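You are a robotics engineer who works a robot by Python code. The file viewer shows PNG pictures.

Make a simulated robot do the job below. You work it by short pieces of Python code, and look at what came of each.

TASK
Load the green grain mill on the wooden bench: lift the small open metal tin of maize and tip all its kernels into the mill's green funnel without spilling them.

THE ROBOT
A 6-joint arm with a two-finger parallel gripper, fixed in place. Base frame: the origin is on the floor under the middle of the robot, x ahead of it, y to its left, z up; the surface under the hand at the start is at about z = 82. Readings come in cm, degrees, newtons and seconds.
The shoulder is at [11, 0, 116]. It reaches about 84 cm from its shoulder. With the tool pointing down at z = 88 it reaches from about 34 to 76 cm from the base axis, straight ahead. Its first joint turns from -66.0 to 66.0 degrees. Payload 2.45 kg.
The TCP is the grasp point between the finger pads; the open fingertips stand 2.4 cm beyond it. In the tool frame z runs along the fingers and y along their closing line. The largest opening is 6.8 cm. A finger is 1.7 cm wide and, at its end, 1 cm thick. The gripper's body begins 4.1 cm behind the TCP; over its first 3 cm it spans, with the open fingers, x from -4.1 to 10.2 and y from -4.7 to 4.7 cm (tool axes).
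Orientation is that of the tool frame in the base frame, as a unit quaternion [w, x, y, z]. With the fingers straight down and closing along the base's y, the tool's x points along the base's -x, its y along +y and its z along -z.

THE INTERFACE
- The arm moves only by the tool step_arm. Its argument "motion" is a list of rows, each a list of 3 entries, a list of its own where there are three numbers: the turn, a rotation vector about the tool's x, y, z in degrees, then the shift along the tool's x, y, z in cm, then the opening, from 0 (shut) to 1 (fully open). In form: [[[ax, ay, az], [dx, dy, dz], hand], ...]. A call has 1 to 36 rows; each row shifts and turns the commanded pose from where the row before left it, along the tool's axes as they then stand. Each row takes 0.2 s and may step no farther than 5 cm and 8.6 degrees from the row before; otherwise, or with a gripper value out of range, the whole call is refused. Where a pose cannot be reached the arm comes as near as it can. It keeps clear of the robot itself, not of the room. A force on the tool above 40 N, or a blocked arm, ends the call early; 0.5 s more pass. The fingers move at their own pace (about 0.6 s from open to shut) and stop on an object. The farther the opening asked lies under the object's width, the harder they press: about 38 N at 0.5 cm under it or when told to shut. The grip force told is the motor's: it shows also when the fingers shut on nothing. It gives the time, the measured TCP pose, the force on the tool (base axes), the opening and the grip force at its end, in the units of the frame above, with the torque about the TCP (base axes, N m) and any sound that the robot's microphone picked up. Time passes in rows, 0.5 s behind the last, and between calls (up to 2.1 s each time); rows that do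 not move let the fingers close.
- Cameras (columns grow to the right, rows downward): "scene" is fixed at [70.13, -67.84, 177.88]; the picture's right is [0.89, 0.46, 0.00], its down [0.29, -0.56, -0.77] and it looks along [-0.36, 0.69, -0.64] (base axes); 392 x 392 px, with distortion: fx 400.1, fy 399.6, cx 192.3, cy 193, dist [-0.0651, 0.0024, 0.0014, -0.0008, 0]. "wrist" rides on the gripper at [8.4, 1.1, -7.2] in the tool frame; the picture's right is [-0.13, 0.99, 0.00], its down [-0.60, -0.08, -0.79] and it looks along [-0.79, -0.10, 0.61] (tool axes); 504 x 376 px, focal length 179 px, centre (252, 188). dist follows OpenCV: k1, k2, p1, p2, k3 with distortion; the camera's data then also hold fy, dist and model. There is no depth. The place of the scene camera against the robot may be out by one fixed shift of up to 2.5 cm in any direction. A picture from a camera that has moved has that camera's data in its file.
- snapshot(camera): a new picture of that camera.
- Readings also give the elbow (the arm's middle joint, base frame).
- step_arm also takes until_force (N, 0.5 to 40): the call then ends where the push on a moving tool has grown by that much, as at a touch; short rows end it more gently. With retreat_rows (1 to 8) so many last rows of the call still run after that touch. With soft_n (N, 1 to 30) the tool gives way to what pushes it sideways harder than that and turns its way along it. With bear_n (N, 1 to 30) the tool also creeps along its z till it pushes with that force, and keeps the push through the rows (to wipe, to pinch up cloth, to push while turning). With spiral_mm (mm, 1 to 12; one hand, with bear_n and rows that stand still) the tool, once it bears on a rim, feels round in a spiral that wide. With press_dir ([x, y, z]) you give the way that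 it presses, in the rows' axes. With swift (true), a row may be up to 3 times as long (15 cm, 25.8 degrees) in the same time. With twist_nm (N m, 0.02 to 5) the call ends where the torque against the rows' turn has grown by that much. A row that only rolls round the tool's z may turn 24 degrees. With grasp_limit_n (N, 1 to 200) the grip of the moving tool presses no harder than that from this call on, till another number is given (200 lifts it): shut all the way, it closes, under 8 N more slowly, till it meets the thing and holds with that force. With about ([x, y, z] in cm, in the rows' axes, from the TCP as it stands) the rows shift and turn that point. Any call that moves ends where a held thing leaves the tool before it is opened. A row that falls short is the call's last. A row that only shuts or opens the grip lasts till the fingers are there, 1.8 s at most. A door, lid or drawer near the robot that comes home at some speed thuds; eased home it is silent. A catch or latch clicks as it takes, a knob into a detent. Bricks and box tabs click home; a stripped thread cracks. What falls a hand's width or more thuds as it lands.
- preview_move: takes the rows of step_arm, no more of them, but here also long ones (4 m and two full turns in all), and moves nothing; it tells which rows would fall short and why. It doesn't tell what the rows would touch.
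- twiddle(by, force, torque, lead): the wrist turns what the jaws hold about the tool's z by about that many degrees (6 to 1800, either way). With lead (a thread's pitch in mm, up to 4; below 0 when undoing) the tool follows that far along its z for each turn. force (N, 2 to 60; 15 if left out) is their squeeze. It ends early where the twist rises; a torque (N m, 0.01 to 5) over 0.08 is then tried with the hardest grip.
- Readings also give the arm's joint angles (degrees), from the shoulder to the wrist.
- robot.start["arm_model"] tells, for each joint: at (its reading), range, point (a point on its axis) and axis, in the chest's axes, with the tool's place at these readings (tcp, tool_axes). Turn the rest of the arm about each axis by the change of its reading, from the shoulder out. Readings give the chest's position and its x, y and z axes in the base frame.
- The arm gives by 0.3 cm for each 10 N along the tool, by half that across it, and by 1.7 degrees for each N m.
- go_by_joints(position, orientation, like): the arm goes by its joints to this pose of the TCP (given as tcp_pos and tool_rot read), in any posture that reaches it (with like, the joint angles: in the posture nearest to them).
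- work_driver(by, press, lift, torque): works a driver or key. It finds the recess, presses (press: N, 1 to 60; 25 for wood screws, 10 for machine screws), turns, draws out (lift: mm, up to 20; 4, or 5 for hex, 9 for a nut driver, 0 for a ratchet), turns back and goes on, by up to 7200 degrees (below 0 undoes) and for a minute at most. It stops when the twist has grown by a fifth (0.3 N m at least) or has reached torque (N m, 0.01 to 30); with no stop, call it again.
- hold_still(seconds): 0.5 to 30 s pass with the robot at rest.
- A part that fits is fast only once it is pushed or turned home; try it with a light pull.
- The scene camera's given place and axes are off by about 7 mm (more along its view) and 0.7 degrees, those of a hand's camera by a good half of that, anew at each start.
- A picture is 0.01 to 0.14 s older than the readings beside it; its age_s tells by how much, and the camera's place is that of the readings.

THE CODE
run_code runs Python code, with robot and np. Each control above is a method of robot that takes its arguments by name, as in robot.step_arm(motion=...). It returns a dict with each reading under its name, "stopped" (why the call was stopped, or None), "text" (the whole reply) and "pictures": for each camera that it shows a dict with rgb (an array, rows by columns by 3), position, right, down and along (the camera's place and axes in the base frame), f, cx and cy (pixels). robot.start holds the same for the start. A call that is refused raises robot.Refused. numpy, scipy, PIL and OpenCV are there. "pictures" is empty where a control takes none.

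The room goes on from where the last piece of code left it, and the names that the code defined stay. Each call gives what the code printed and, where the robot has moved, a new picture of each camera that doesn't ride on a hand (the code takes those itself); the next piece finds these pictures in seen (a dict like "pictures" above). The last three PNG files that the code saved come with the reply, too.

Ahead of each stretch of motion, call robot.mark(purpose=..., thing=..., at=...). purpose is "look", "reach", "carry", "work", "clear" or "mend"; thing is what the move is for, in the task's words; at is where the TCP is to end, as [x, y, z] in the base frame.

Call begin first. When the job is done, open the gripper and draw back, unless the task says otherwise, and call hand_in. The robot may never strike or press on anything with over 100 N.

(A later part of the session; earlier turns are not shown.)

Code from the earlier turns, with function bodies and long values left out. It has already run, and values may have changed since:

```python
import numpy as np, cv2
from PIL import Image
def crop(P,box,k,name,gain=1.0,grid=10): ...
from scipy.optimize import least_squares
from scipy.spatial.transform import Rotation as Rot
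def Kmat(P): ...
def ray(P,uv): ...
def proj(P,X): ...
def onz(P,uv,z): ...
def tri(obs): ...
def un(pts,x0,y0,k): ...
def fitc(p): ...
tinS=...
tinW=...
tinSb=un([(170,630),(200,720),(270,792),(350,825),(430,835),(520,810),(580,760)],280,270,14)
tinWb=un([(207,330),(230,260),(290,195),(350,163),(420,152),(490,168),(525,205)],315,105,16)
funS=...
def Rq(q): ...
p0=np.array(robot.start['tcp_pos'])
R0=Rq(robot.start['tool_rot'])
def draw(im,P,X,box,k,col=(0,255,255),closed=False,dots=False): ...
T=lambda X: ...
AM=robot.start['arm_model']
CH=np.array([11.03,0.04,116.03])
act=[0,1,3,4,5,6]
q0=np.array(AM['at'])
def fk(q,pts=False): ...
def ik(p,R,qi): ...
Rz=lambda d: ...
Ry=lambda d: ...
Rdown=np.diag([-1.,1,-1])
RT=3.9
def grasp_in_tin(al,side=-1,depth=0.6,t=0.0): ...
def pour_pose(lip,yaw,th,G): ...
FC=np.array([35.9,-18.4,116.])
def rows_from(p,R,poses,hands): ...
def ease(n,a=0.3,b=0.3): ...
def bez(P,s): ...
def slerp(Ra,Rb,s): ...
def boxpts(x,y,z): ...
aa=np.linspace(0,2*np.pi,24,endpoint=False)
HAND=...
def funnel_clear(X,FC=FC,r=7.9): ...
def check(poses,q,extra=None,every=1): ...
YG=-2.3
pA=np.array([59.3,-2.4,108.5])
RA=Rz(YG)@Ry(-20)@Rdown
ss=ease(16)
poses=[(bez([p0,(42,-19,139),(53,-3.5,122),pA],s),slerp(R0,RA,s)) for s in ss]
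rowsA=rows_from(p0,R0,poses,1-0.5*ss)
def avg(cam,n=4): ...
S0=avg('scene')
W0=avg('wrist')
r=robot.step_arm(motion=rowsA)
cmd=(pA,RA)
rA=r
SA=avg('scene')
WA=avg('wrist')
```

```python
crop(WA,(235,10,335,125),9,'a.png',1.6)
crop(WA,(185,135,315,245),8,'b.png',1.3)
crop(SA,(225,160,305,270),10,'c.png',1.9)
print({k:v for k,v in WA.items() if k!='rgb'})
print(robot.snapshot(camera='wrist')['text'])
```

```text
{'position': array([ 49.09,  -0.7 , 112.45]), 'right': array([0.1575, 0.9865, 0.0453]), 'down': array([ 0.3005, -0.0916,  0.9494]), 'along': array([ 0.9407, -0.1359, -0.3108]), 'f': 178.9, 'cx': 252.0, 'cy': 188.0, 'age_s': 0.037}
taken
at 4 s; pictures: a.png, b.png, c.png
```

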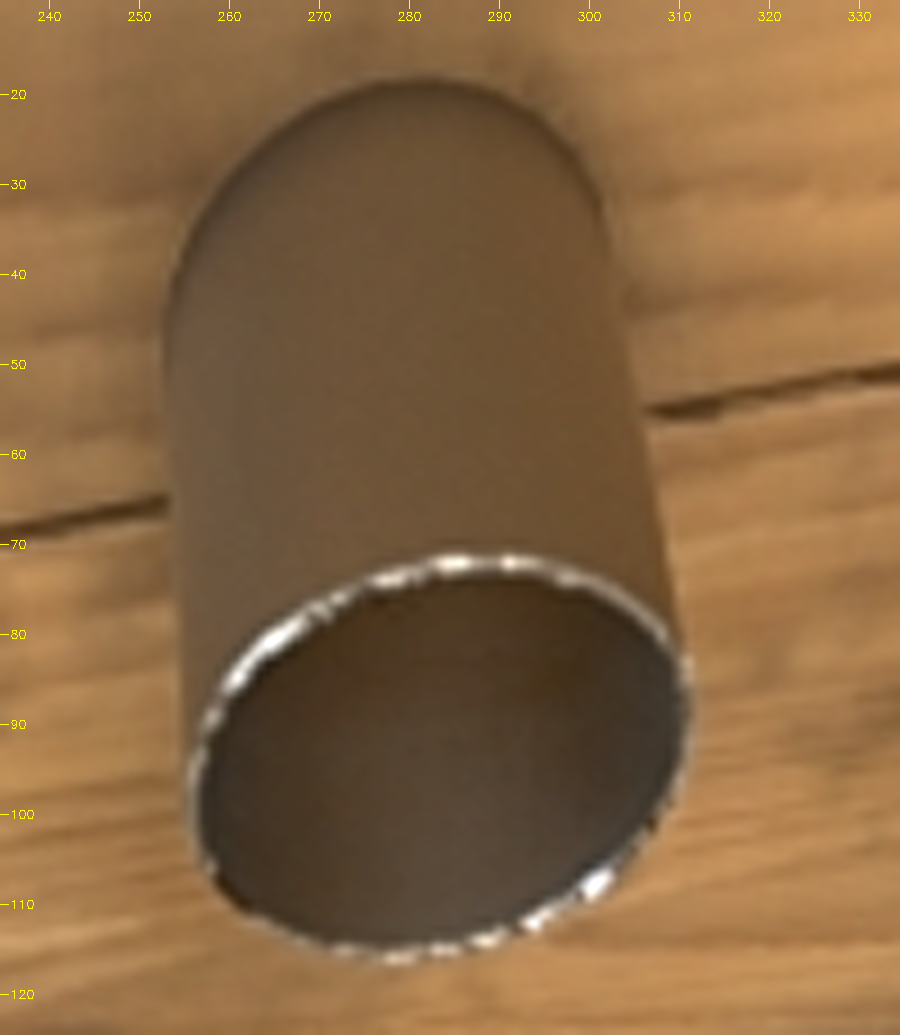

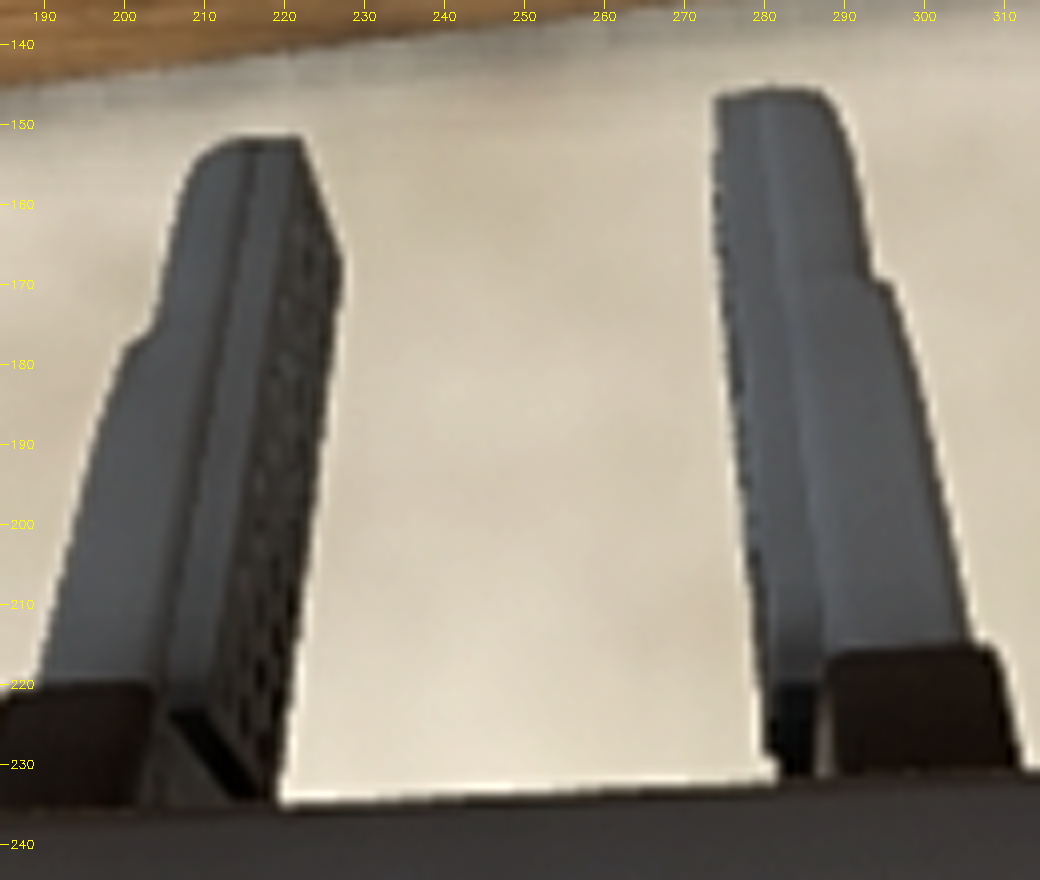

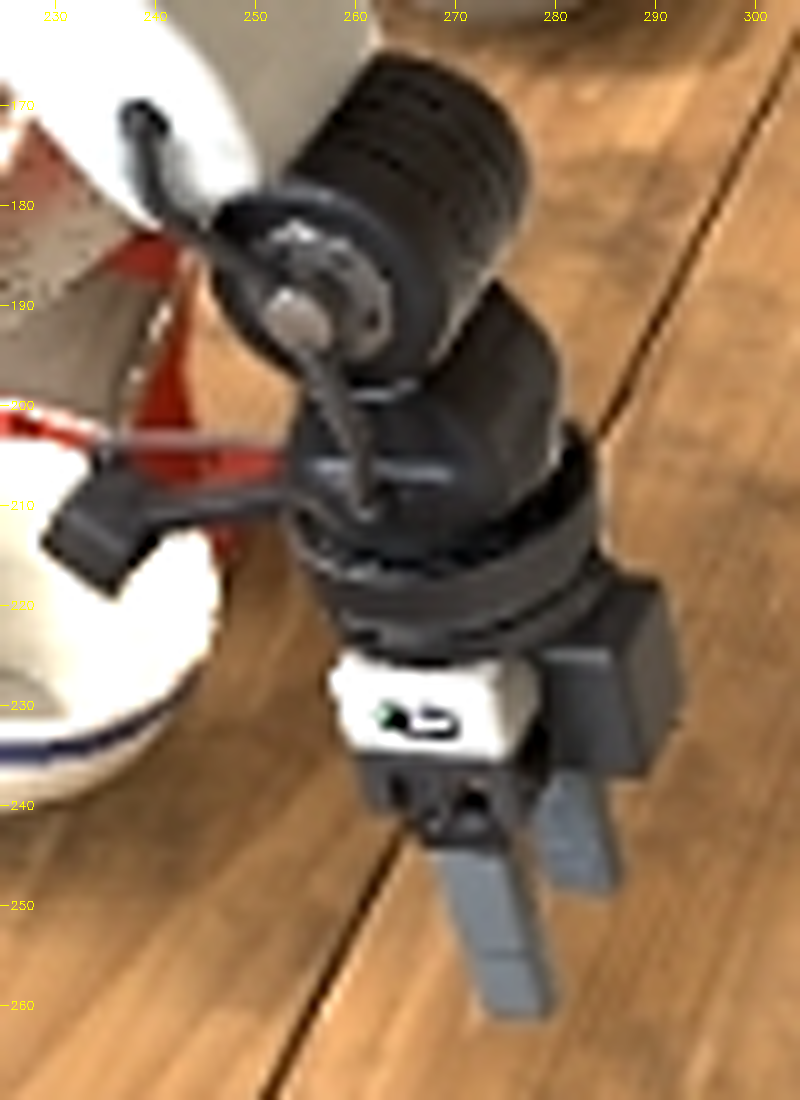

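```python
tinA=un([(193,800),(212,718),(238,680),(280,637),(388,580),(455,563),(510,562),(570,578),(640,612),(686,670),(688,740),(655,820),(597,885),(535,923),(487,941),(400,958),(300,940),(210,868)],235,10,9)
tinAb=un([(164,340),(182,260),(230,178),(300,115),(360,86),(420,77),(490,91),(555,135),(597,195)],235,10,9)
funW2=un([(370,430),(380,330),(420,220),(490,110),(570,30),(400,560),(470,645),(600,684),(720,660),(850,580),(950,455),(1005,320),(1028,190),(1008,80),(960,20)],210,0,6)
def camw(P,pose,d):
    p,R=pose;Q=dict(P);dR=R@Rot.from_rotvec(np.radians(d[3:])).as_matrix()@R.T
    Q['position']=P['position']+R@d[:3]
    for k in('right','down','along'):Q[k]=dR@P[k]
    return Q
def cams(P,d): return camw(P,(0,np.eye(3)),d)
def circ_res(P,uv,c,r,Rc=np.eye(3)):
    a=np.linspace(0,2*np.pi,181);C=proj(P,c+np.c_[r*np.cos(a),r*np.sin(a),0*a]@Rc.T)
    A=C[:-1];D=C[1:]-A;out=[]
    for q in uv:
        t=np.clip(((q-A)*D).sum(1)/(D*D).sum(1),0,1);E=q-(A+t[:,None]*D);i=np.argmin((E*E).sum(1))
        out.append((E[i,0]*D[i,1]-E[i,1]*D[i,0])/np.linalg.norm(D[i]))
    return np.array(out)
pose=lambda r:(np.array(r['tcp_pos']),Rq(r['tool_rot']))
P0=(p0,R0);PA=pose(rA)
circW=[(W0,P0,tinW,'rim',.7),(W0,P0,tinWb,'base',1.),(WA,PA,tinA,'rim',.5),(WA,PA,tinAb,'base',1.),(W0,P0,funW2,'fun',.6)]
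circS=[(tinS,'rim',.5),(tinSb,'base',1.),(funS,'fun',.5)]
tipW=[(WA,PA,un([(302,138),(344,260),(714,97)],185,135,8),[(.85,-1.7,2.4),(-.85,-1.7,2.4),(.85,1.7,2.4)])]
tipS=[(PA,un([(513,1020),(583,894)],225,160,10),[(0,-2.55,2.3),(0,1.7,2.4)]),(P0,un([(350,1081),(531,933)],20,10,6),[(0,-4.25,2.3),(0,3.4,2.4)])]
def model(x): return dict(rim=(x[12:15],x[15]),base=(np.r_[x[12:14],x[16]],x[17]),fun=(x[18:21],x[21]))
def res(x,verbose=False):
    m=model(x);o=[x[:3]/.3,x[3:6]/.4,x[6:9]/1.5,x[9:12]/.6,[(x[16]-82)/.6,(x[17]-x[15])/.1]];Sc=cams(S0,x[6:12])
    for P,ps,uv,k,s in circW:o.append(circ_res(camw(P,ps,x[:6]),uv,*m[k])/s)
    for uv,k,s in circS:o.append(circ_res(Sc,uv,*m[k])/s)
    for P,ps,uv,X in tipW:o.append((proj(camw(P,ps,x[:6]),ps[0]+np.array(X)@ps[1].T)-uv).ravel()/1.2)
    for ps,uv,X in tipS:o.append((proj(Sc,ps[0]+np.array(X)@ps[1].T)-uv).ravel()/1.)
    if verbose:print([round(float(np.sqrt(np.mean(np.square(a)))),2) for a in o])
    return np.concatenate(o)
x=np.r_[np.zeros(12),69.8,1.3,92,3.9,82,3.9,35.9,-18.4,116,7.8]
def solve():
    global x
    s=least_squares(res,x);x=s.x;res(x,True);sd=np.sqrt(np.diag(np.linalg.inv(s.jac.T@s.jac)))
    print('wrist',x[:6].round(2),'scene',x[6:12].round(2));print('tin',x[12:18].round(2),sd[12:18].round(2));print('funnel',x[18:].round(2),sd[18:].round(2))
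solve()
```

```text
[0.79, 0.21, 0.51, 0.33, 0.42, 0.37, 0.21, 0.4, 0.25, 0.73, 0.27, 0.53, 0.57, 0.8, 0.42, 0.38]
wrist [ 0.31  0.1   0.25  0.05 -0.13 -0.04] scene [ 1.05  0.04 -0.82 -0.23  0.22 -0.14]
tin [70.04  1.5  91.81  3.92 81.77  3.97] [0.16 0.07 0.15 0.03 0.25 0.07]
funnel [ 36.   -18.02 114.92   7.93] [0.1  0.1  0.14 0.04]
at 4 s; pictures: none, as the robot has not moved
```

```python
TIN=x[12:15].copy();FC=x[18:21].copy();RT=3.92;YG=-2.1;AL=30
Gp=np.array([-0.13,-3.7,-1.3]);GR=Ry(-AL)@Rdown
pG=TIN+Rz(YG)@Gp;RG=Rz(YG)@GR
ss=ease(13,0.25,0.55)
sm=lambda t:(lambda t:t*t*(3-2*t))(np.clip(t,0,1))
poses=[(cmd[0]+(pG-cmd[0])*s,slerp(cmd[1],RG,sm(s/0.7))) for s in ss]
qq=check(poses,np.array(rA['joint angles']),every=3)
rows=rows_from(*cmd,poses,[0.5]*len(poses))
print(robot.preview_move(motion=rows)['text'])
robot.mark(purpose='reach',thing='metal tin of maize',at=pG.round(1).tolist())
r=robot.step_arm(motion=rows);print(r['text']);cmd=(pG,RG);rG=r
print(pG,Rot.from_matrix(Rq(r['tool_rot']).T@RG).as_rotvec(degrees=True))
SG=avg('scene');WG=avg('wrist')
def circ(c,r,Rc=np.eye(3)):
    a=np.linspace(0,2*np.pi,60);return c+np.c_[r*np.cos(a),r*np.sin(a),0*a]@Rc.T
box=(0,0,504,376);im=crop(WG,box,2.5,None,1.4,grid=50);Wc=camw(WG,pose(r),x[:6])
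draw(im,Wc,circ(TIN,RT),box,2.5);draw(im,Wc,circ(TIN-[0,0,10],RT),box,2.5)
Image.fromarray(im).save('w.png')
crop(SG,(250,220,350,340),9,'s.png',1.8)
```

```text
0 [ 59.6  -2.4 108. ] [3, 22, 108, 0, 30, -1]  hand 9.3 
3 [ 62.5  -2.3 103. ] [3, 30, 106, 1, 20, -1]  hand 12.8 
6 [65.9 -2.3 97.2] [2, 41, 101, 1, 8, -2]  hand 13.7 
9 [68.7 -2.2 92.4] [2, 51, 93, 1, 6, -1]  hand 16.9 
12 [69.8 -2.2 90.5] [2, 55, 89, 1, 6, -1]  hand 18.5 
every row is in reach
time_s: 6.7
tcp_pos: [69.68, -2.1, 90.52]
tool_rot: [0.255, 0.018, 0.967, -0.004]
force: [-0.4, -0.6, 0.1]
wrist_torque: [0.0, 0.05, -0.01]
finger_gap: 3.4
finger_force: 0.0
joint angles: [2.2, 54.8, 0.0, 89.4, 1.4, 6.2, -1.3]
elbow: [38.43, -0.94, 131.55]
joints allow a turn about the tool's z of: [180.0, -180.0]
chest position: [11.03, 0.04, 116.03]
chest axes: [[1.0, 0.0, 0.0], [0.0, 1.0, 0.0], [0.0, 0.0, 1.0]]
[69.76959279 -2.19395071 90.51207858] [ 0.06632747 -0.45606769 -0.0505992 ]
at 7 s; pictures: scene, w.png, s.png
```

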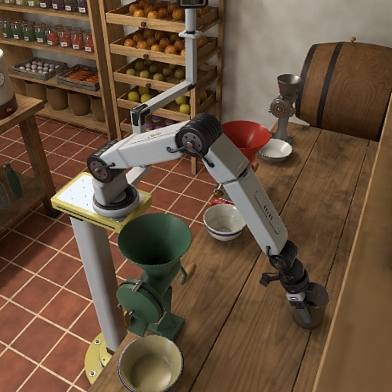

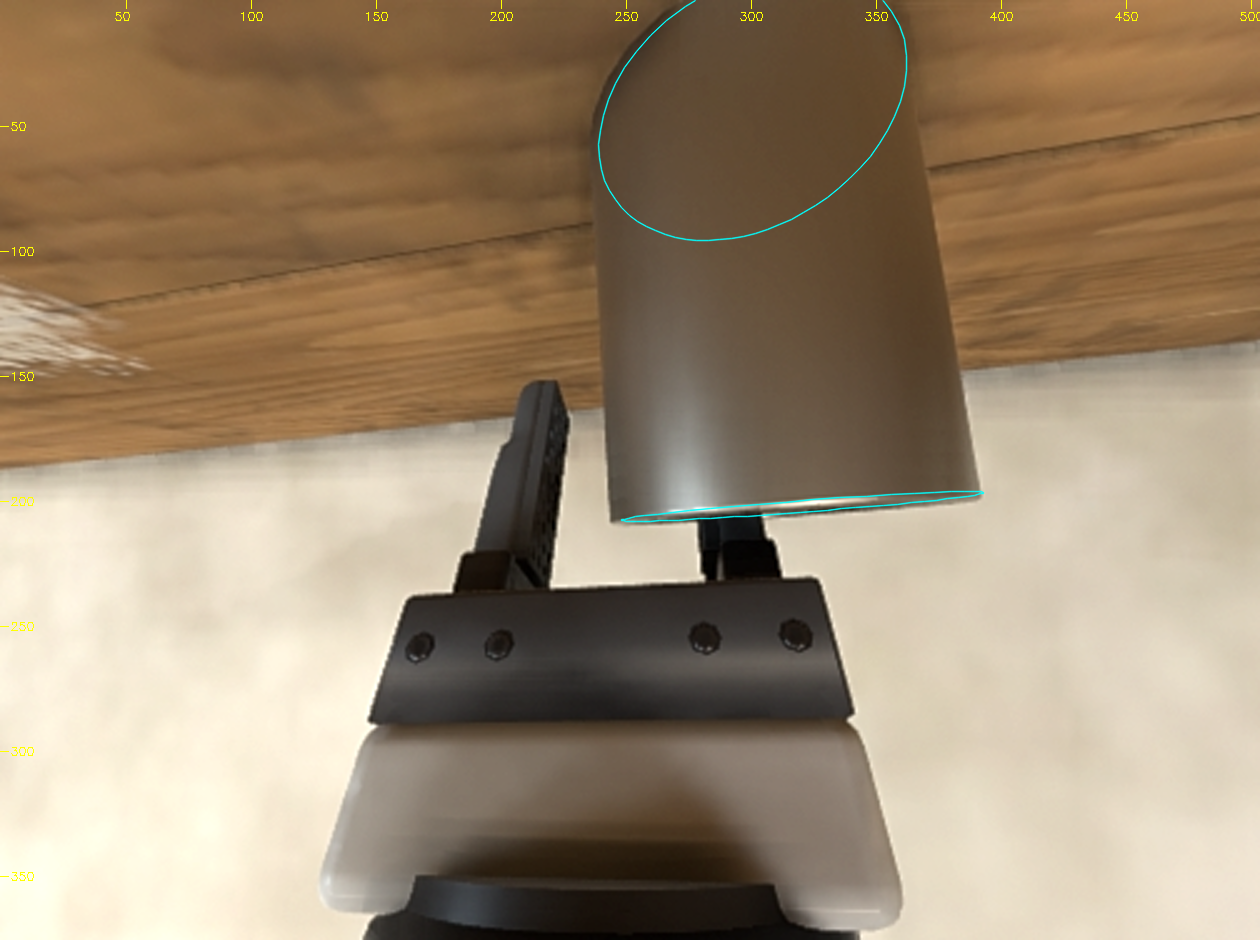

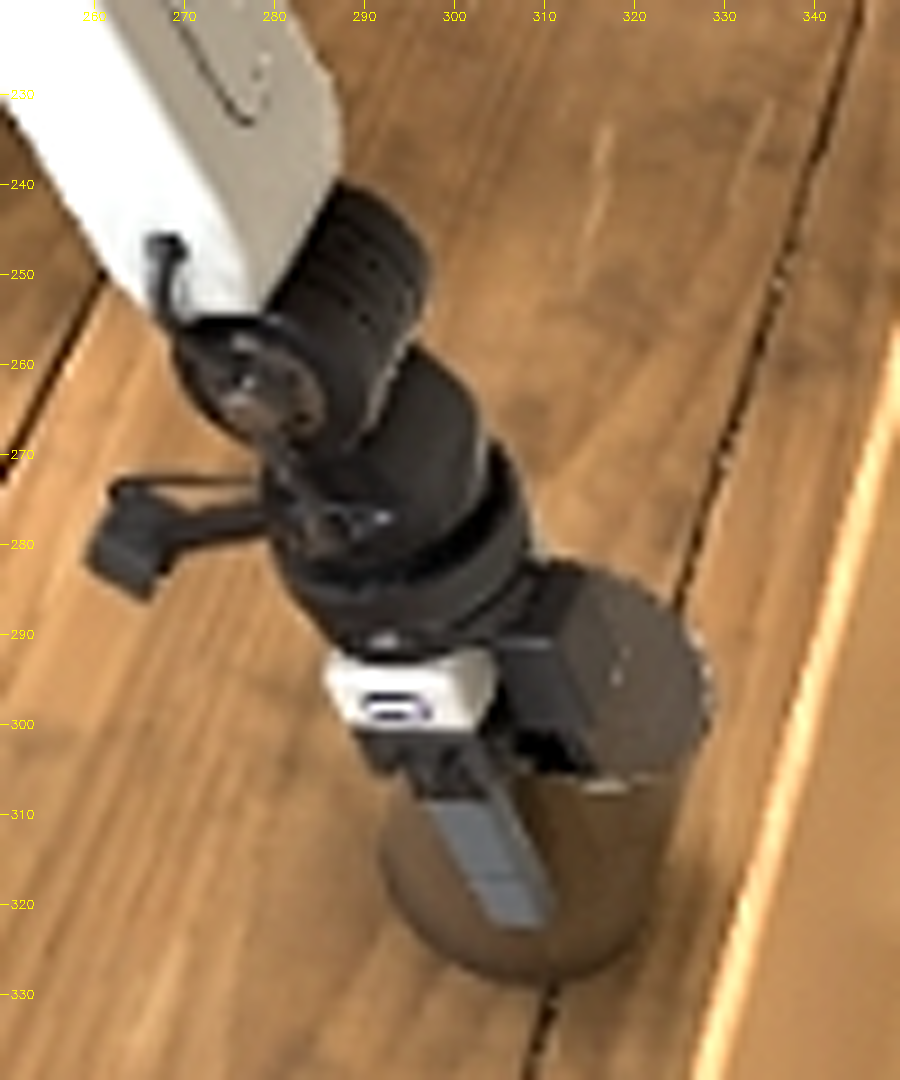

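```python
robot.mark(purpose='reach',thing='metal tin of maize',at=(pG+[0,-0.15,0]).round(1).tolist())
pG2=pG+np.array([0,-0.15,0])
rows=rows_from(*cmd,[(pG2,RG)]*5,[0.35,0.2,0.1,0.0,0.0])
r=robot.step_arm(motion=rows);print(r['text']);cmd=(pG2,RG);rC=r
SC=avg('scene');WC=avg('wrist')
box=(0,0,504,376);im=crop(WC,box,2.5,None,1.4,grid=50);Wc=camw(WC,pose(r),x[:6])
draw(im,Wc,circ(TIN,RT),box,2.5);draw(im,Wc,circ(TIN-[0,0,10],RT),box,2.5)
Image.fromarray(im).save('w.png')
crop(SC,(250,220,350,340),9,'s.png',1.8)
```

```text
time_s: 8.0
tcp_pos: [69.77, -2.17, 90.41]
tool_rot: [0.255, 0.018, 0.967, -0.004]
force: [0.1, 0.2, 0.6]
mean force: [0.18, 0.0, 0.24]
wrist_torque: [-0.01, 0.0, -0.02]
finger_gap: 0.83
finger_force: 24.8
joint angles: [2.3, 54.7, 0.0, 89.4, 1.8, 6.3, -1.9]
elbow: [38.53, -1.36, 131.82]
joints allow a turn about the tool's z of: [180.0, -180.0]
chest position: [11.03, 0.04, 116.03]
chest axes: [[1.0, 0.0, 0.0], [0.0, 1.0, 0.0], [0.0, 0.0, 1.0]]
at 8 s; pictures: scene, w.png, s.png
```

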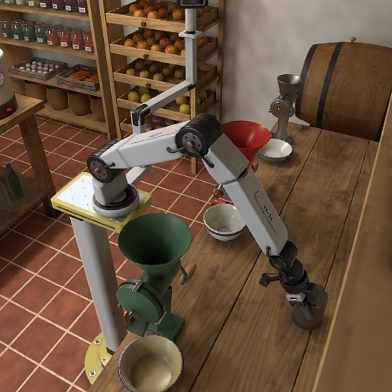

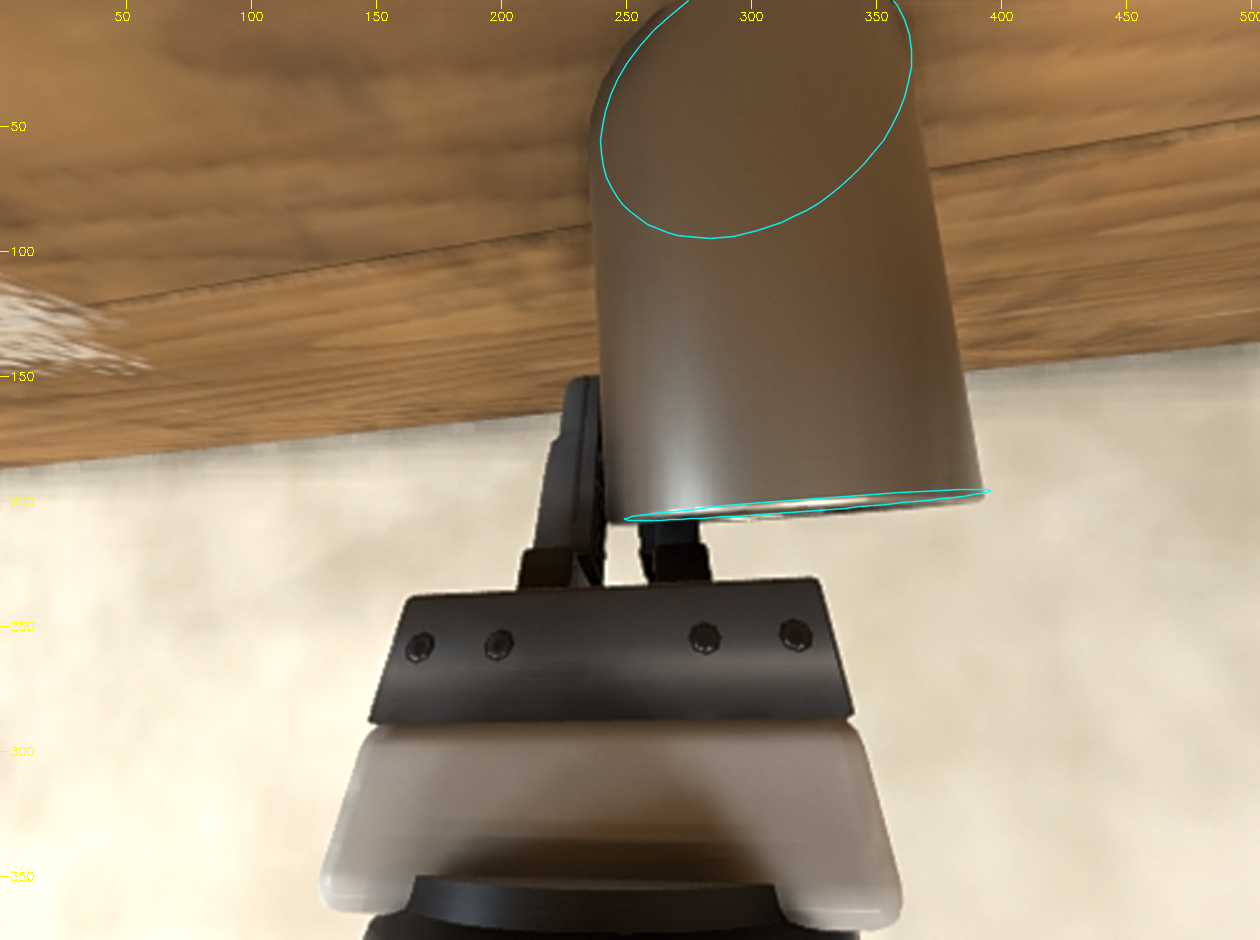

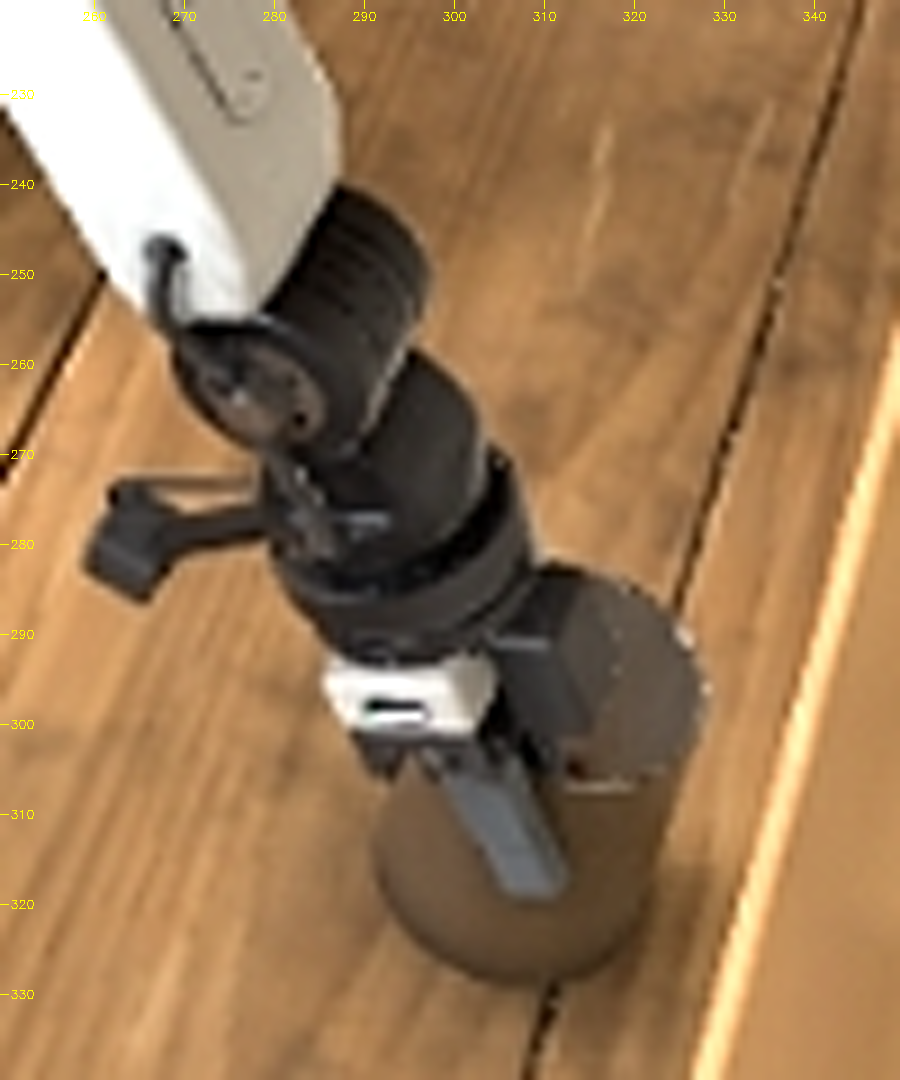

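```python
TIN2=TIN+np.array([-0.1,-0.2,0])
# grasp expressed in the tin frame (origin rim centre, x pour direction, z axis)
Gp=Rz(YG).T@(np.array(rC['tcp_pos'])-TIN2);print(Gp)
def tinpose(c,yaw,th):
    Rt=Rz(yaw)@Ry(th);return np.array(c)+Rt@Gp,Rt@GR
TINPTS=(np.vstack([circ(np.array([0,0,-d]),4.05) for d in np.linspace(0,10.1,11)])-Gp)@GR
c0=cmd[0]-Rz(YG)@Gp
c1=np.array([66.5,1.0,104.])
ss=ease(9,0.5,0.4)
poses=[tinpose(bez([c0,c0+[0,0,6],c1],s),YG,0) for s in ss]
qq=check(poses,np.array(rC['joint angles']),TINPTS,every=4)
rows=rows_from(*cmd,poses,[0]*len(poses))
robot.mark(purpose='carry',thing='metal tin of maize',at=poses[-1][0].round(1).tolist())
r=robot.step_arm(motion=rows);print(r['text']);cmd=poses[-1];rL=r
SL=avg('scene');WL=avg('wrist')
def tin_now(r):
    p,R=pose(r);Rt=R@GR.T;return p-Rt@Gp,Rt
def show(r,Wp,Sp,sbox,sk):
    c,Rt=tin_now(r)
    box=(0,0,504,376);im=crop(Wp,box,2.5,None,1.4,grid=50);Wc=camw(Wp,pose(r),x[:6])
    draw(im,Wc,circ(c,RT,Rt),box,2.5);draw(im,Wc,circ(c-10*Rt[:,2],RT,Rt),box,2.5)
    F=circ(FC,7.93)
    if ((F-Wc['position'])@Wc['along']).min()>1: draw(im,Wc,F,box,2.5,(255,0,255))
    Image.fromarray(im).save('w.png')
    im=crop(Sp,sbox,sk,None,1.7,grid=20);Sc=cams(Sp,x[6:12])
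    draw(im,Sc,circ(c,RT,Rt),sbox,sk);draw(im,Sc,circ(c-10*Rt[:,2],RT,Rt),sbox,sk)
    Image.fromarray(im).save('s.png')
show(r,WL,SL,(230,170,360,340),6)
```

```text
[-0.03786661 -3.4725204  -1.40207858]
0 [69.8 -2.3 90.9] [2, 54, 90, 1, 6, -2]  hand 18.3 ('tin', np.float64(34.8))
4 [68.7 -2.4 97.2] [2, 45, 95, 1, 11, -1]  hand 15.9 ('tin', np.float64(30.7))
8 [ 66.3  -2.5 102.6] [3, 35, 101, 1, 14, -2]  hand 14.6 ('tin', np.float64(26.4))
time_s: 10.1
tcp_pos: [66.36, -2.43, 102.52]
tool_rot: [0.256, 0.017, 0.966, -0.004]
force: [-1.0, 0.9, 0.4]
wrist_torque: [-0.02, -0.01, 0.01]
finger_gap: 0.0
finger_force: 26.2
joint angles: [2.6, 34.9, 0.0, 100.5, 1.3, 14.8, -1.7]
elbow: [31.38, -0.79, 140.43]
joints allow a turn about the tool's z of: [170.0, -170.0]
chest position: [11.03, 0.04, 116.03]
chest axes: [[1.0, 0.0, 0.0], [0.0, 1.0, 0.0], [0.0, 0.0, 1.0]]
at 10 s; pictures: scene, w.png, s.png
```

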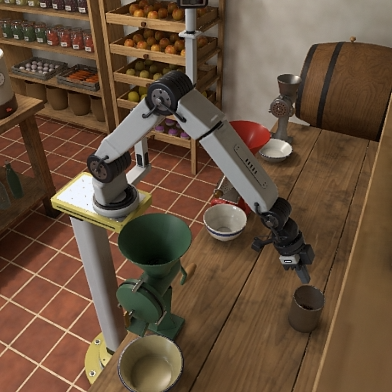

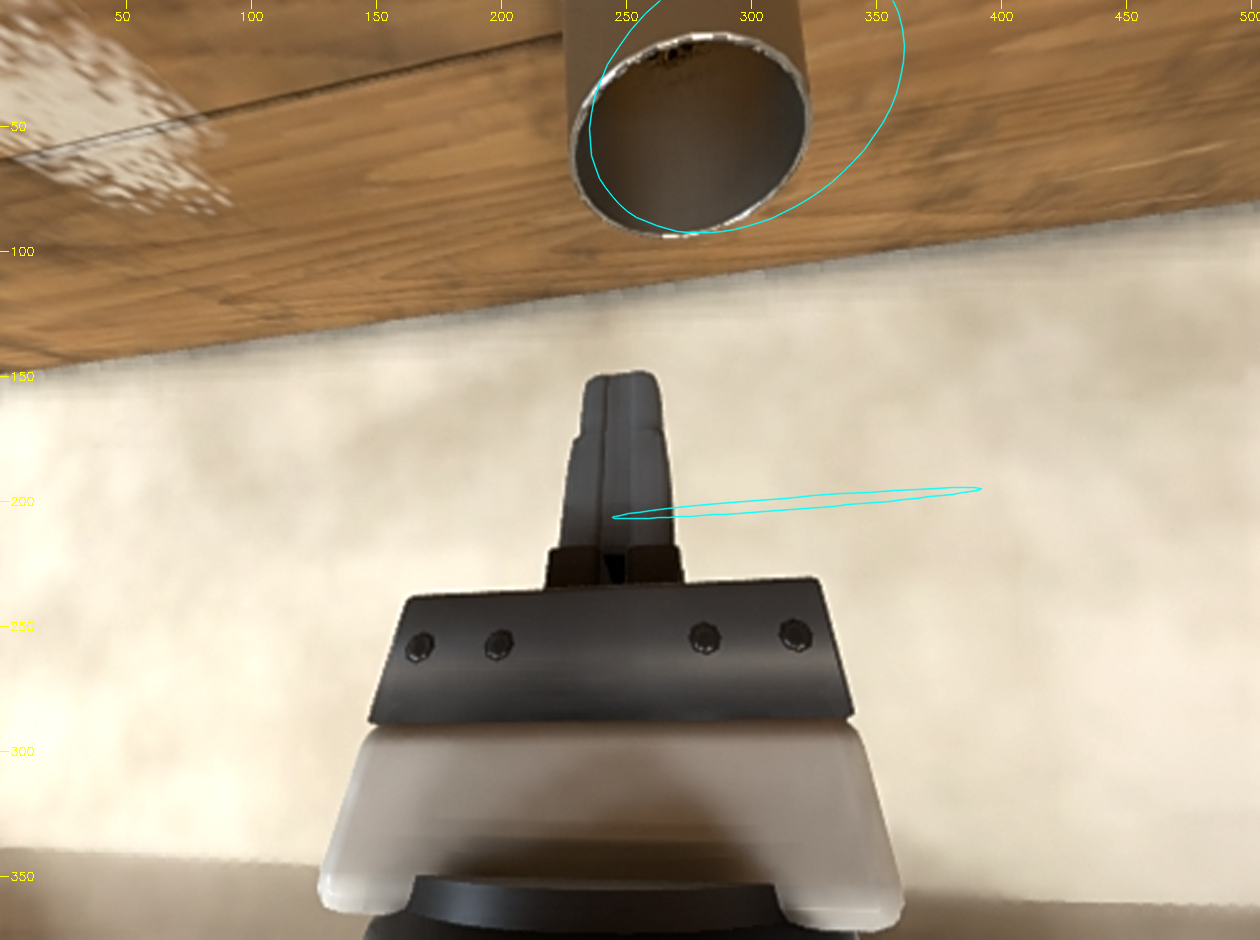

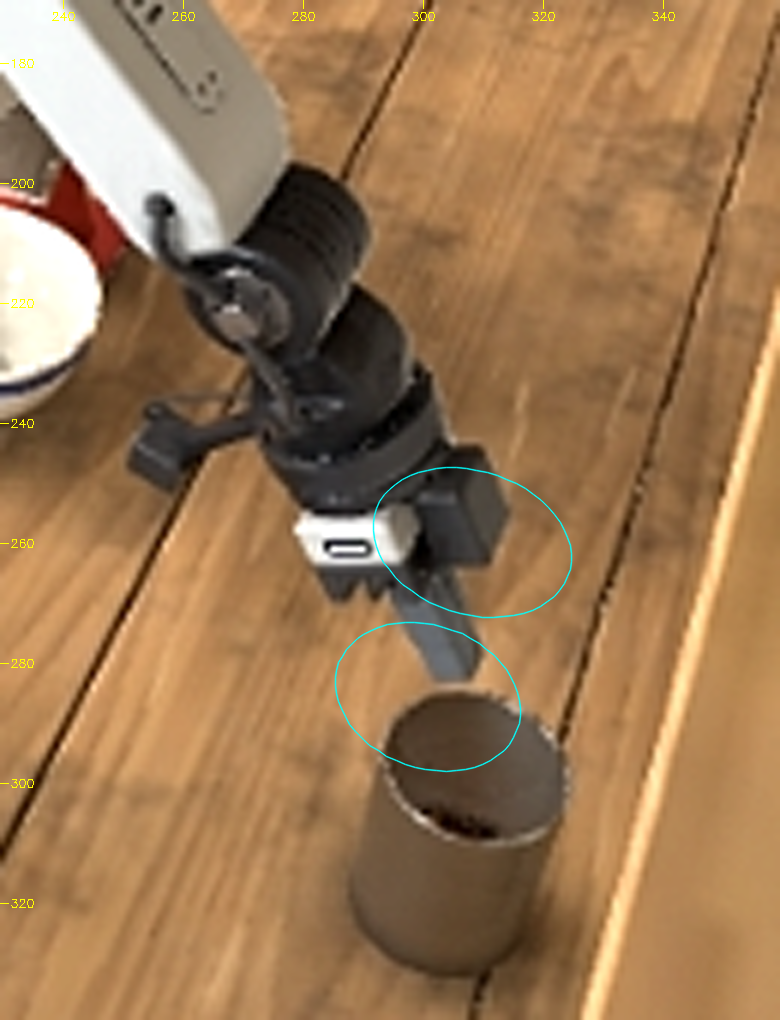

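```python
print(r['stopped'])
crop(WL,(215,0,335,105),9,'a.png',2.0)
crop(SL,(275,270,340,340),14,'b.png',2.0)
def gripA(phi,depth=2.6,rad=3.7):
    # pinch at azimuth phi from the lip, tool along the tin's axis; tool +y points to the tin's centre
    Rp=Rz(phi+90);return Rp@np.array([0,-rad,-depth]),Rp@Rdown
qi=np.array([5,10,0,140,-100,100,50.])
for phi in (180,210):
  G=gripA(phi);TP=(np.vstack([circ(np.array([0,0,-d]),4.05) for d in np.linspace(0,10.1,11)])-G[0])@G[1]
  for th,h in ((110,2.5),(115,3),(120,4),(125,6),(125,8),(130,8),(130,11),(135,14)):
    s=''
    for yaw in (80,90,100,110):
        u=Rz(yaw)[:,0]
        p,R=pour_pose(FC-1.5*u+[1,0,h],yaw,th,G);q,e=ik(p,R,qi)
        s+=f' | {yaw}: J4 {q[3]:.0f} J6 {q[5]:.0f} J7 {q[6]:.0f} c {funnel_clear(p+HAND@R.T,FC):.1f}'
    print(phi,th,h,s)
```

```text
None
180 110 2.5  | 80: J4 138 J6 109 J7 56 c 3.0 | 90: J4 143 J6 104 J7 58 c 2.9 | 100: J4 148 J6 99 J7 61 c 2.8 | 110: J4 153 J6 94 J7 65 c 2.7
180 115 3  | 80: J4 138 J6 113 J7 57 c 2.6 | 90: J4 144 J6 109 J7 59 c 2.5 | 100: J4 148 J6 104 J7 63 c 2.4 | 110: J4 153 J6 100 J7 66 c 2.3
180 120 4  | 80: J4 138 J6 118 J7 56 c 2.5 | 90: J4 144 J6 114 J7 59 c 2.4 | 100: J4 149 J6 109 J7 63 c 2.3 | 110: J4 153 J6 105 J7 67 c 2.2
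180 125 6  | 80: J4 138 J6 121 J7 53 c 3.3 | 90: J4 143 J6 117 J7 57 c 3.3 | 100: J4 148 J6 113 J7 61 c 3.2 | 110: J4 153 J6 109 J7 65 c 3.1
180 125 8  | 80: J4 138 J6 120 J7 49 c 5.1 | 90: J4 143 J6 115 J7 52 c 4.9 | 100: J4 148 J6 110 J7 56 c 4.8 | 110: J4 152 J6 105 J7 61 c 4.7
180 130 8  | 80: J4 138 J6 125 J7 50 c 4.0 | 90: J4 143 J6 121 J7 54 c 3.9 | 100: J4 148 J6 116 J7 59 c 3.7 | 110: J4 152 J6 112 J7 64 c 3.6
180 130 11  | 80: J4 137 J6 122 J7 43 c 6.2 | 90: J4 142 J6 117 J7 48 c 6.1 | 100: J4 147 J6 112 J7 52 c 6.0 | 110: J4 151 J6 106 J7 58 c 5.9
180 135 14  | 80: J4 137 J6 124 J7 38 c 7.0 | 90: J4 142 J6 118 J7 43 c 6.9 | 100: J4 146 J6 113 J7 48 c 6.8 | 110: J4 150 J6 107 J7 54 c 6.7
210 110 2.5  | 80: J4 135 J6 109 J7 25 c 2.6 | 90: J4 140 J6 104 J7 28 c 2.6 | 100: J4 145 J6 99 J7 31 c 2.5 | 110: J4 150 J6 95 J7 35 c 2.4
210 115 3  | 80: J4 135 J6 113 J7 26 c 2.3 | 90: J4 140 J6 109 J7 29 c 2.2 | 100: J4 145 J6 105 J7 33 c 2.1 | 110: J4 150 J6 101 J7 36 c 2.0
210 120 4  | 80: J4 135 J6 117 J7 26 c 2.3 | 90: J4 140 J6 113 J7 29 c 2.2 | 100: J4 145 J6 110 J7 33 c 2.0 | 110: J4 150 J6 106 J7 37 c 1.9
210 125 6  | 80: J4 135 J6 121 J7 23 c 3.0 | 90: J4 140 J6 117 J7 27 c 2.9 | 100: J4 145 J6 113 J7 31 c 2.9 | 110: J4 150 J6 110 J7 35 c 2.8
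210 125 8  | 80: J4 135 J6 120 J7 19 c 4.8 | 90: J4 140 J6 115 J7 23 c 4.7 | 100: J4 145 J6 111 J7 27 c 4.5 | 110: J4 149 J6 106 J7 31 c 4.4
210 130 8  | 80: J4 135 J6 124 J7 20 c 3.8 | 90: J4 140 J6 120 J7 24 c 3.6 | 100: J4 145 J6 117 J7 29 c 3.5 | 110: J4 149 J6 113 J7 33 c 3.3
210 130 11  | 80: J4 134 J6 122 J7 14 c 5.9 | 90: J4 139 J6 117 J7 18 c 5.8 | 100: J4 144 J6 113 J7 22 c 5.7 | 110: J4 148 J6 108 J7 28 c 5.6
210 135 14  | 80: J4 133 J6 123 J7 8 c 6.7 | 90: J4 138 J6 118 J7 13 c 6.6 | 100: J4 143 J6 114 J7 18 c 6.5 | 110: J4 147 J6 108 J7 24 c 6.4
at 10 s; pictures: a.png, b.png
```

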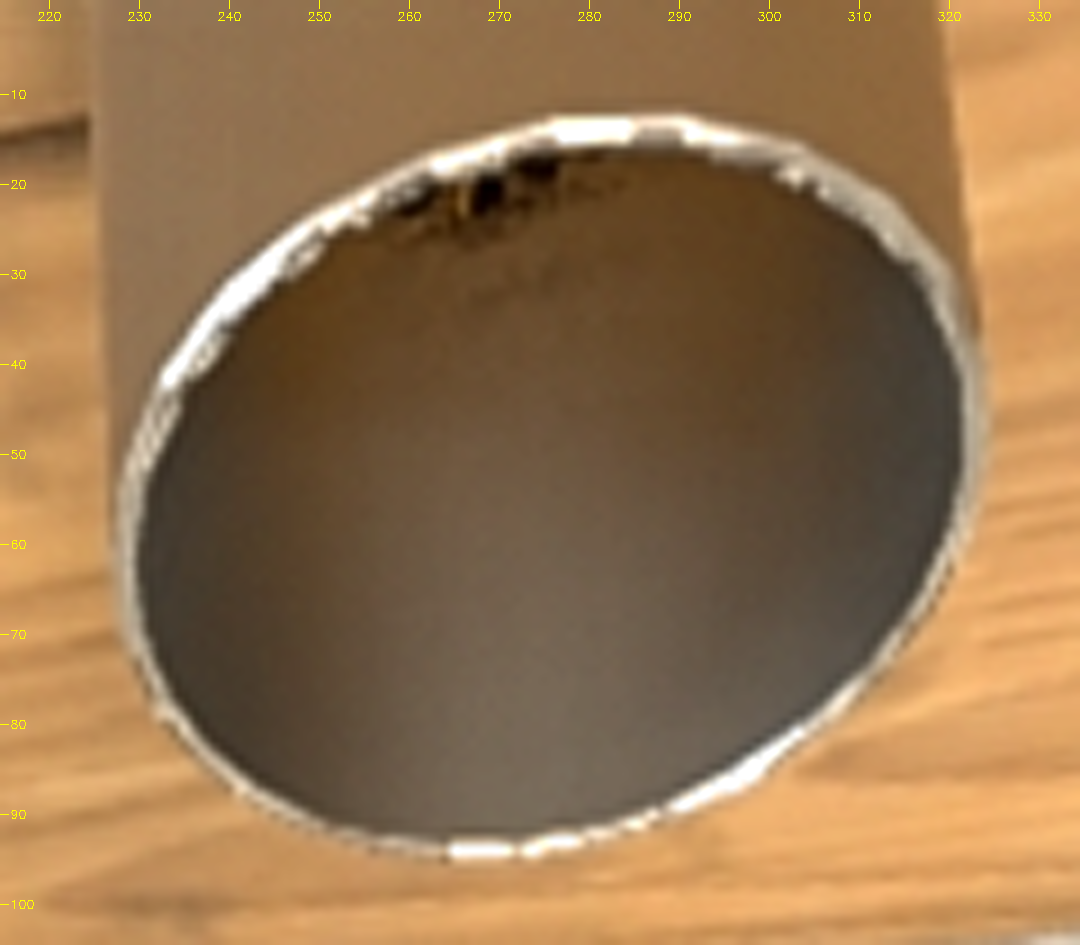

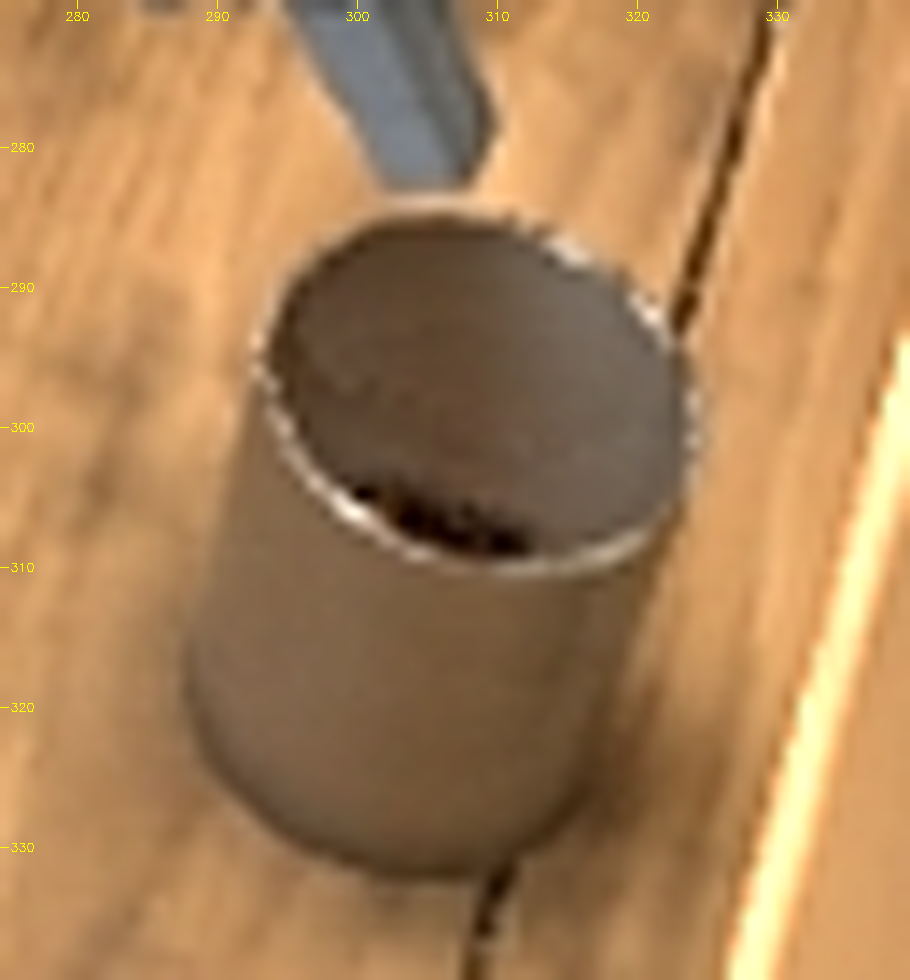

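```python
tinL=un([(128,520),(150,430),(178,372),(240,285),(330,215),(450,162),(590,128),(690,130),(795,165),(880,215),(945,290),(975,420),(955,550),(860,680),(750,770),(680,805),(560,843),(480,851),(350,832),(240,790),(165,712),(130,620)],215,0,9)
tinLS=un([(262,360),(280,420),(320,480),(355,513),(415,552),(530,570),(620,553),(694,430),(652,315),(572,252),(430,208),(310,260)],275,270,14)
PL=pose(rL)
def f(v):
    return np.r_[circ_res(camw(WL,PL,x[:6]),tinL,v[:3],v[3])/.7,circ_res(cams(SL,x[6:12]),tinLS,v[:3],v[3])/.5,(v[2]-91.8)/.15,(v[3]-3.92)/.04]
s=least_squares(f,[69,0,91.8,3.92]);print(s.x.round(2),np.std(s.fun))
print(fitc(onz(camw(WL,PL,x[:6]),tinL,91.8)),fitc(onz(cams(SL,x[6:12]),tinLS,91.8)),fitc(onz(cams(S0,x[6:12]),tinS,91.8)))
TINb=s.x[:3].copy()
```

```text
[69.26 -0.16 91.94  3.89] 0.5497147391565496
(array([69.4 , -0.16]), np.float64(3.93), np.float64(0.03)) (array([6.926e+01, 3.000e-02]), np.float64(3.92), np.float64(0.07)) (array([70.02,  1.53]), np.float64(3.93), np.float64(0.04))
at 10 s; pictures: none, as the robot has not moved
```

```python
TINb=np.array([69.3,-0.2,91.8]);YG=-3.8
pG=TINb+Rz(YG)@np.array([0,-3.75,-2.5]);RG=Rz(YG)@Rdown
ss=ease(12,0.25,0.5)
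poses=[]
for s in ss:
    p=cmd[0]+(pG-cmd[0])*np.array([sm(s/0.55),sm(s/0.55),s**1.3])
    poses.append((p,slerp(cmd[1],RG,np.clip(np.sin(min(s/0.68,1)*np.pi/2),0,1))))
qq=check(poses,np.array(rL['joint angles']))
rows=rows_from(*cmd,poses,[0.2,0.4]+[0.5]*10)
print([round(np.linalg.norm(r_[0]),1) for r_ in rows])
print(robot.preview_move(motion=rows)['text'])
robot.mark(purpose='mend',thing='metal tin of maize',at=pG.round(1).tolist())
r=robot.step_arm(motion=rows);print(r['text']);cmd=(pG,RG);rG=r
print(pG,Rot.from_matrix(Rq(r['tool_rot']).T@RG).as_rotvec(degrees=True))
SG=avg('scene');WG=avg('wrist')
box=(0,0,504,376);im=crop(WG,box,2.5,None,1.4,grid=50);Wc=camw(WG,pose(r),x[:6])
draw(im,Wc,circ(TINb,RT),box,2.5);draw(im,Wc,circ(TINb-[0,0,10],RT),box,2.5)
Image.fromarray(im).save('w.png')
crop(SG,(250,220,350,340),9,'s.png',1.8)
```

```text
0 [ 66.4  -2.5 102.5] [3, 35, 99, 1, 17, -1]  hand 15.1 
1 [ 66.6  -2.6 101.8] [3, 38, 95, 0, 25, -1]  hand 15.7 
2 [ 67.3  -3.  100.8] [3, 42, 88, 0, 35, 0]  hand 16.3 
3 [68.1 -3.4 99.4] [4, 48, 80, 0, 44, 0]  hand 17.3 
4 [68.8 -3.8 97.9] [4, 53, 73, 0, 51, 0]  hand 18.4 
5 [69.1 -3.9 96.3] [4, 56, 68, 0, 54, 0]  hand 19.4 
6 [69.1 -3.9 94.6] [4, 59, 67, 0, 54, 0]  hand 20.2 
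7 [69.1 -3.9 93. ] [4, 61, 66, 0, 53, 0]  hand 21.1 
8 [69.1 -3.9 91.5] [4, 62, 66, 0, 52, 0]  hand 21.8 
9 [69.1 -3.9 90.3] [4, 64, 65, 0, 51, 0]  hand 22.4 
10 [69.1 -3.9 89.6] [4, 65, 65, 0, 50, 0]  hand 22.8 
11 [69.1 -3.9 89.3] [4, 65, 65, 0, 50, 0]  hand 22.9 
[np.float64(2.0), np.float64(5.5), np.float64(7.0), np.float64(6.4), np.float64(4.9), np.float64(3.1), np.float64(1.1), np.float64(0.0), np.float64(0.0), np.float64(0.0), np.float64(0.0), np.float64(0.0)]
every row is in reach
time_s: 12.8
tcp_pos: [69.01, -3.71, 89.07]
tool_rot: [0.0, 0.032, 0.999, -0.002]
force: [0.1, -0.6, 0.2]
wrist_torque: [0.0, 0.01, 0.0]
finger_gap: 3.38
finger_force: 0.0
joint angles: [3.7, 65.3, 0.0, 64.5, -0.2, 50.3, 0.1]
elbow: [41.01, -1.88, 126.47]
joints allow a turn about the tool's z of: [170.0, -170.0]
chest position: [11.03, 0.04, 116.03]
chest axes: [[1.0, 0.0, 0.0], [0.0, 1.0, 0.0], [0.0, 0.0, 1.0]]
[69.05147287 -3.94175551 89.3       ] [-0.22916861  0.00760231  0.13065397]
at 13 s; pictures: scene, w.png, s.png
```

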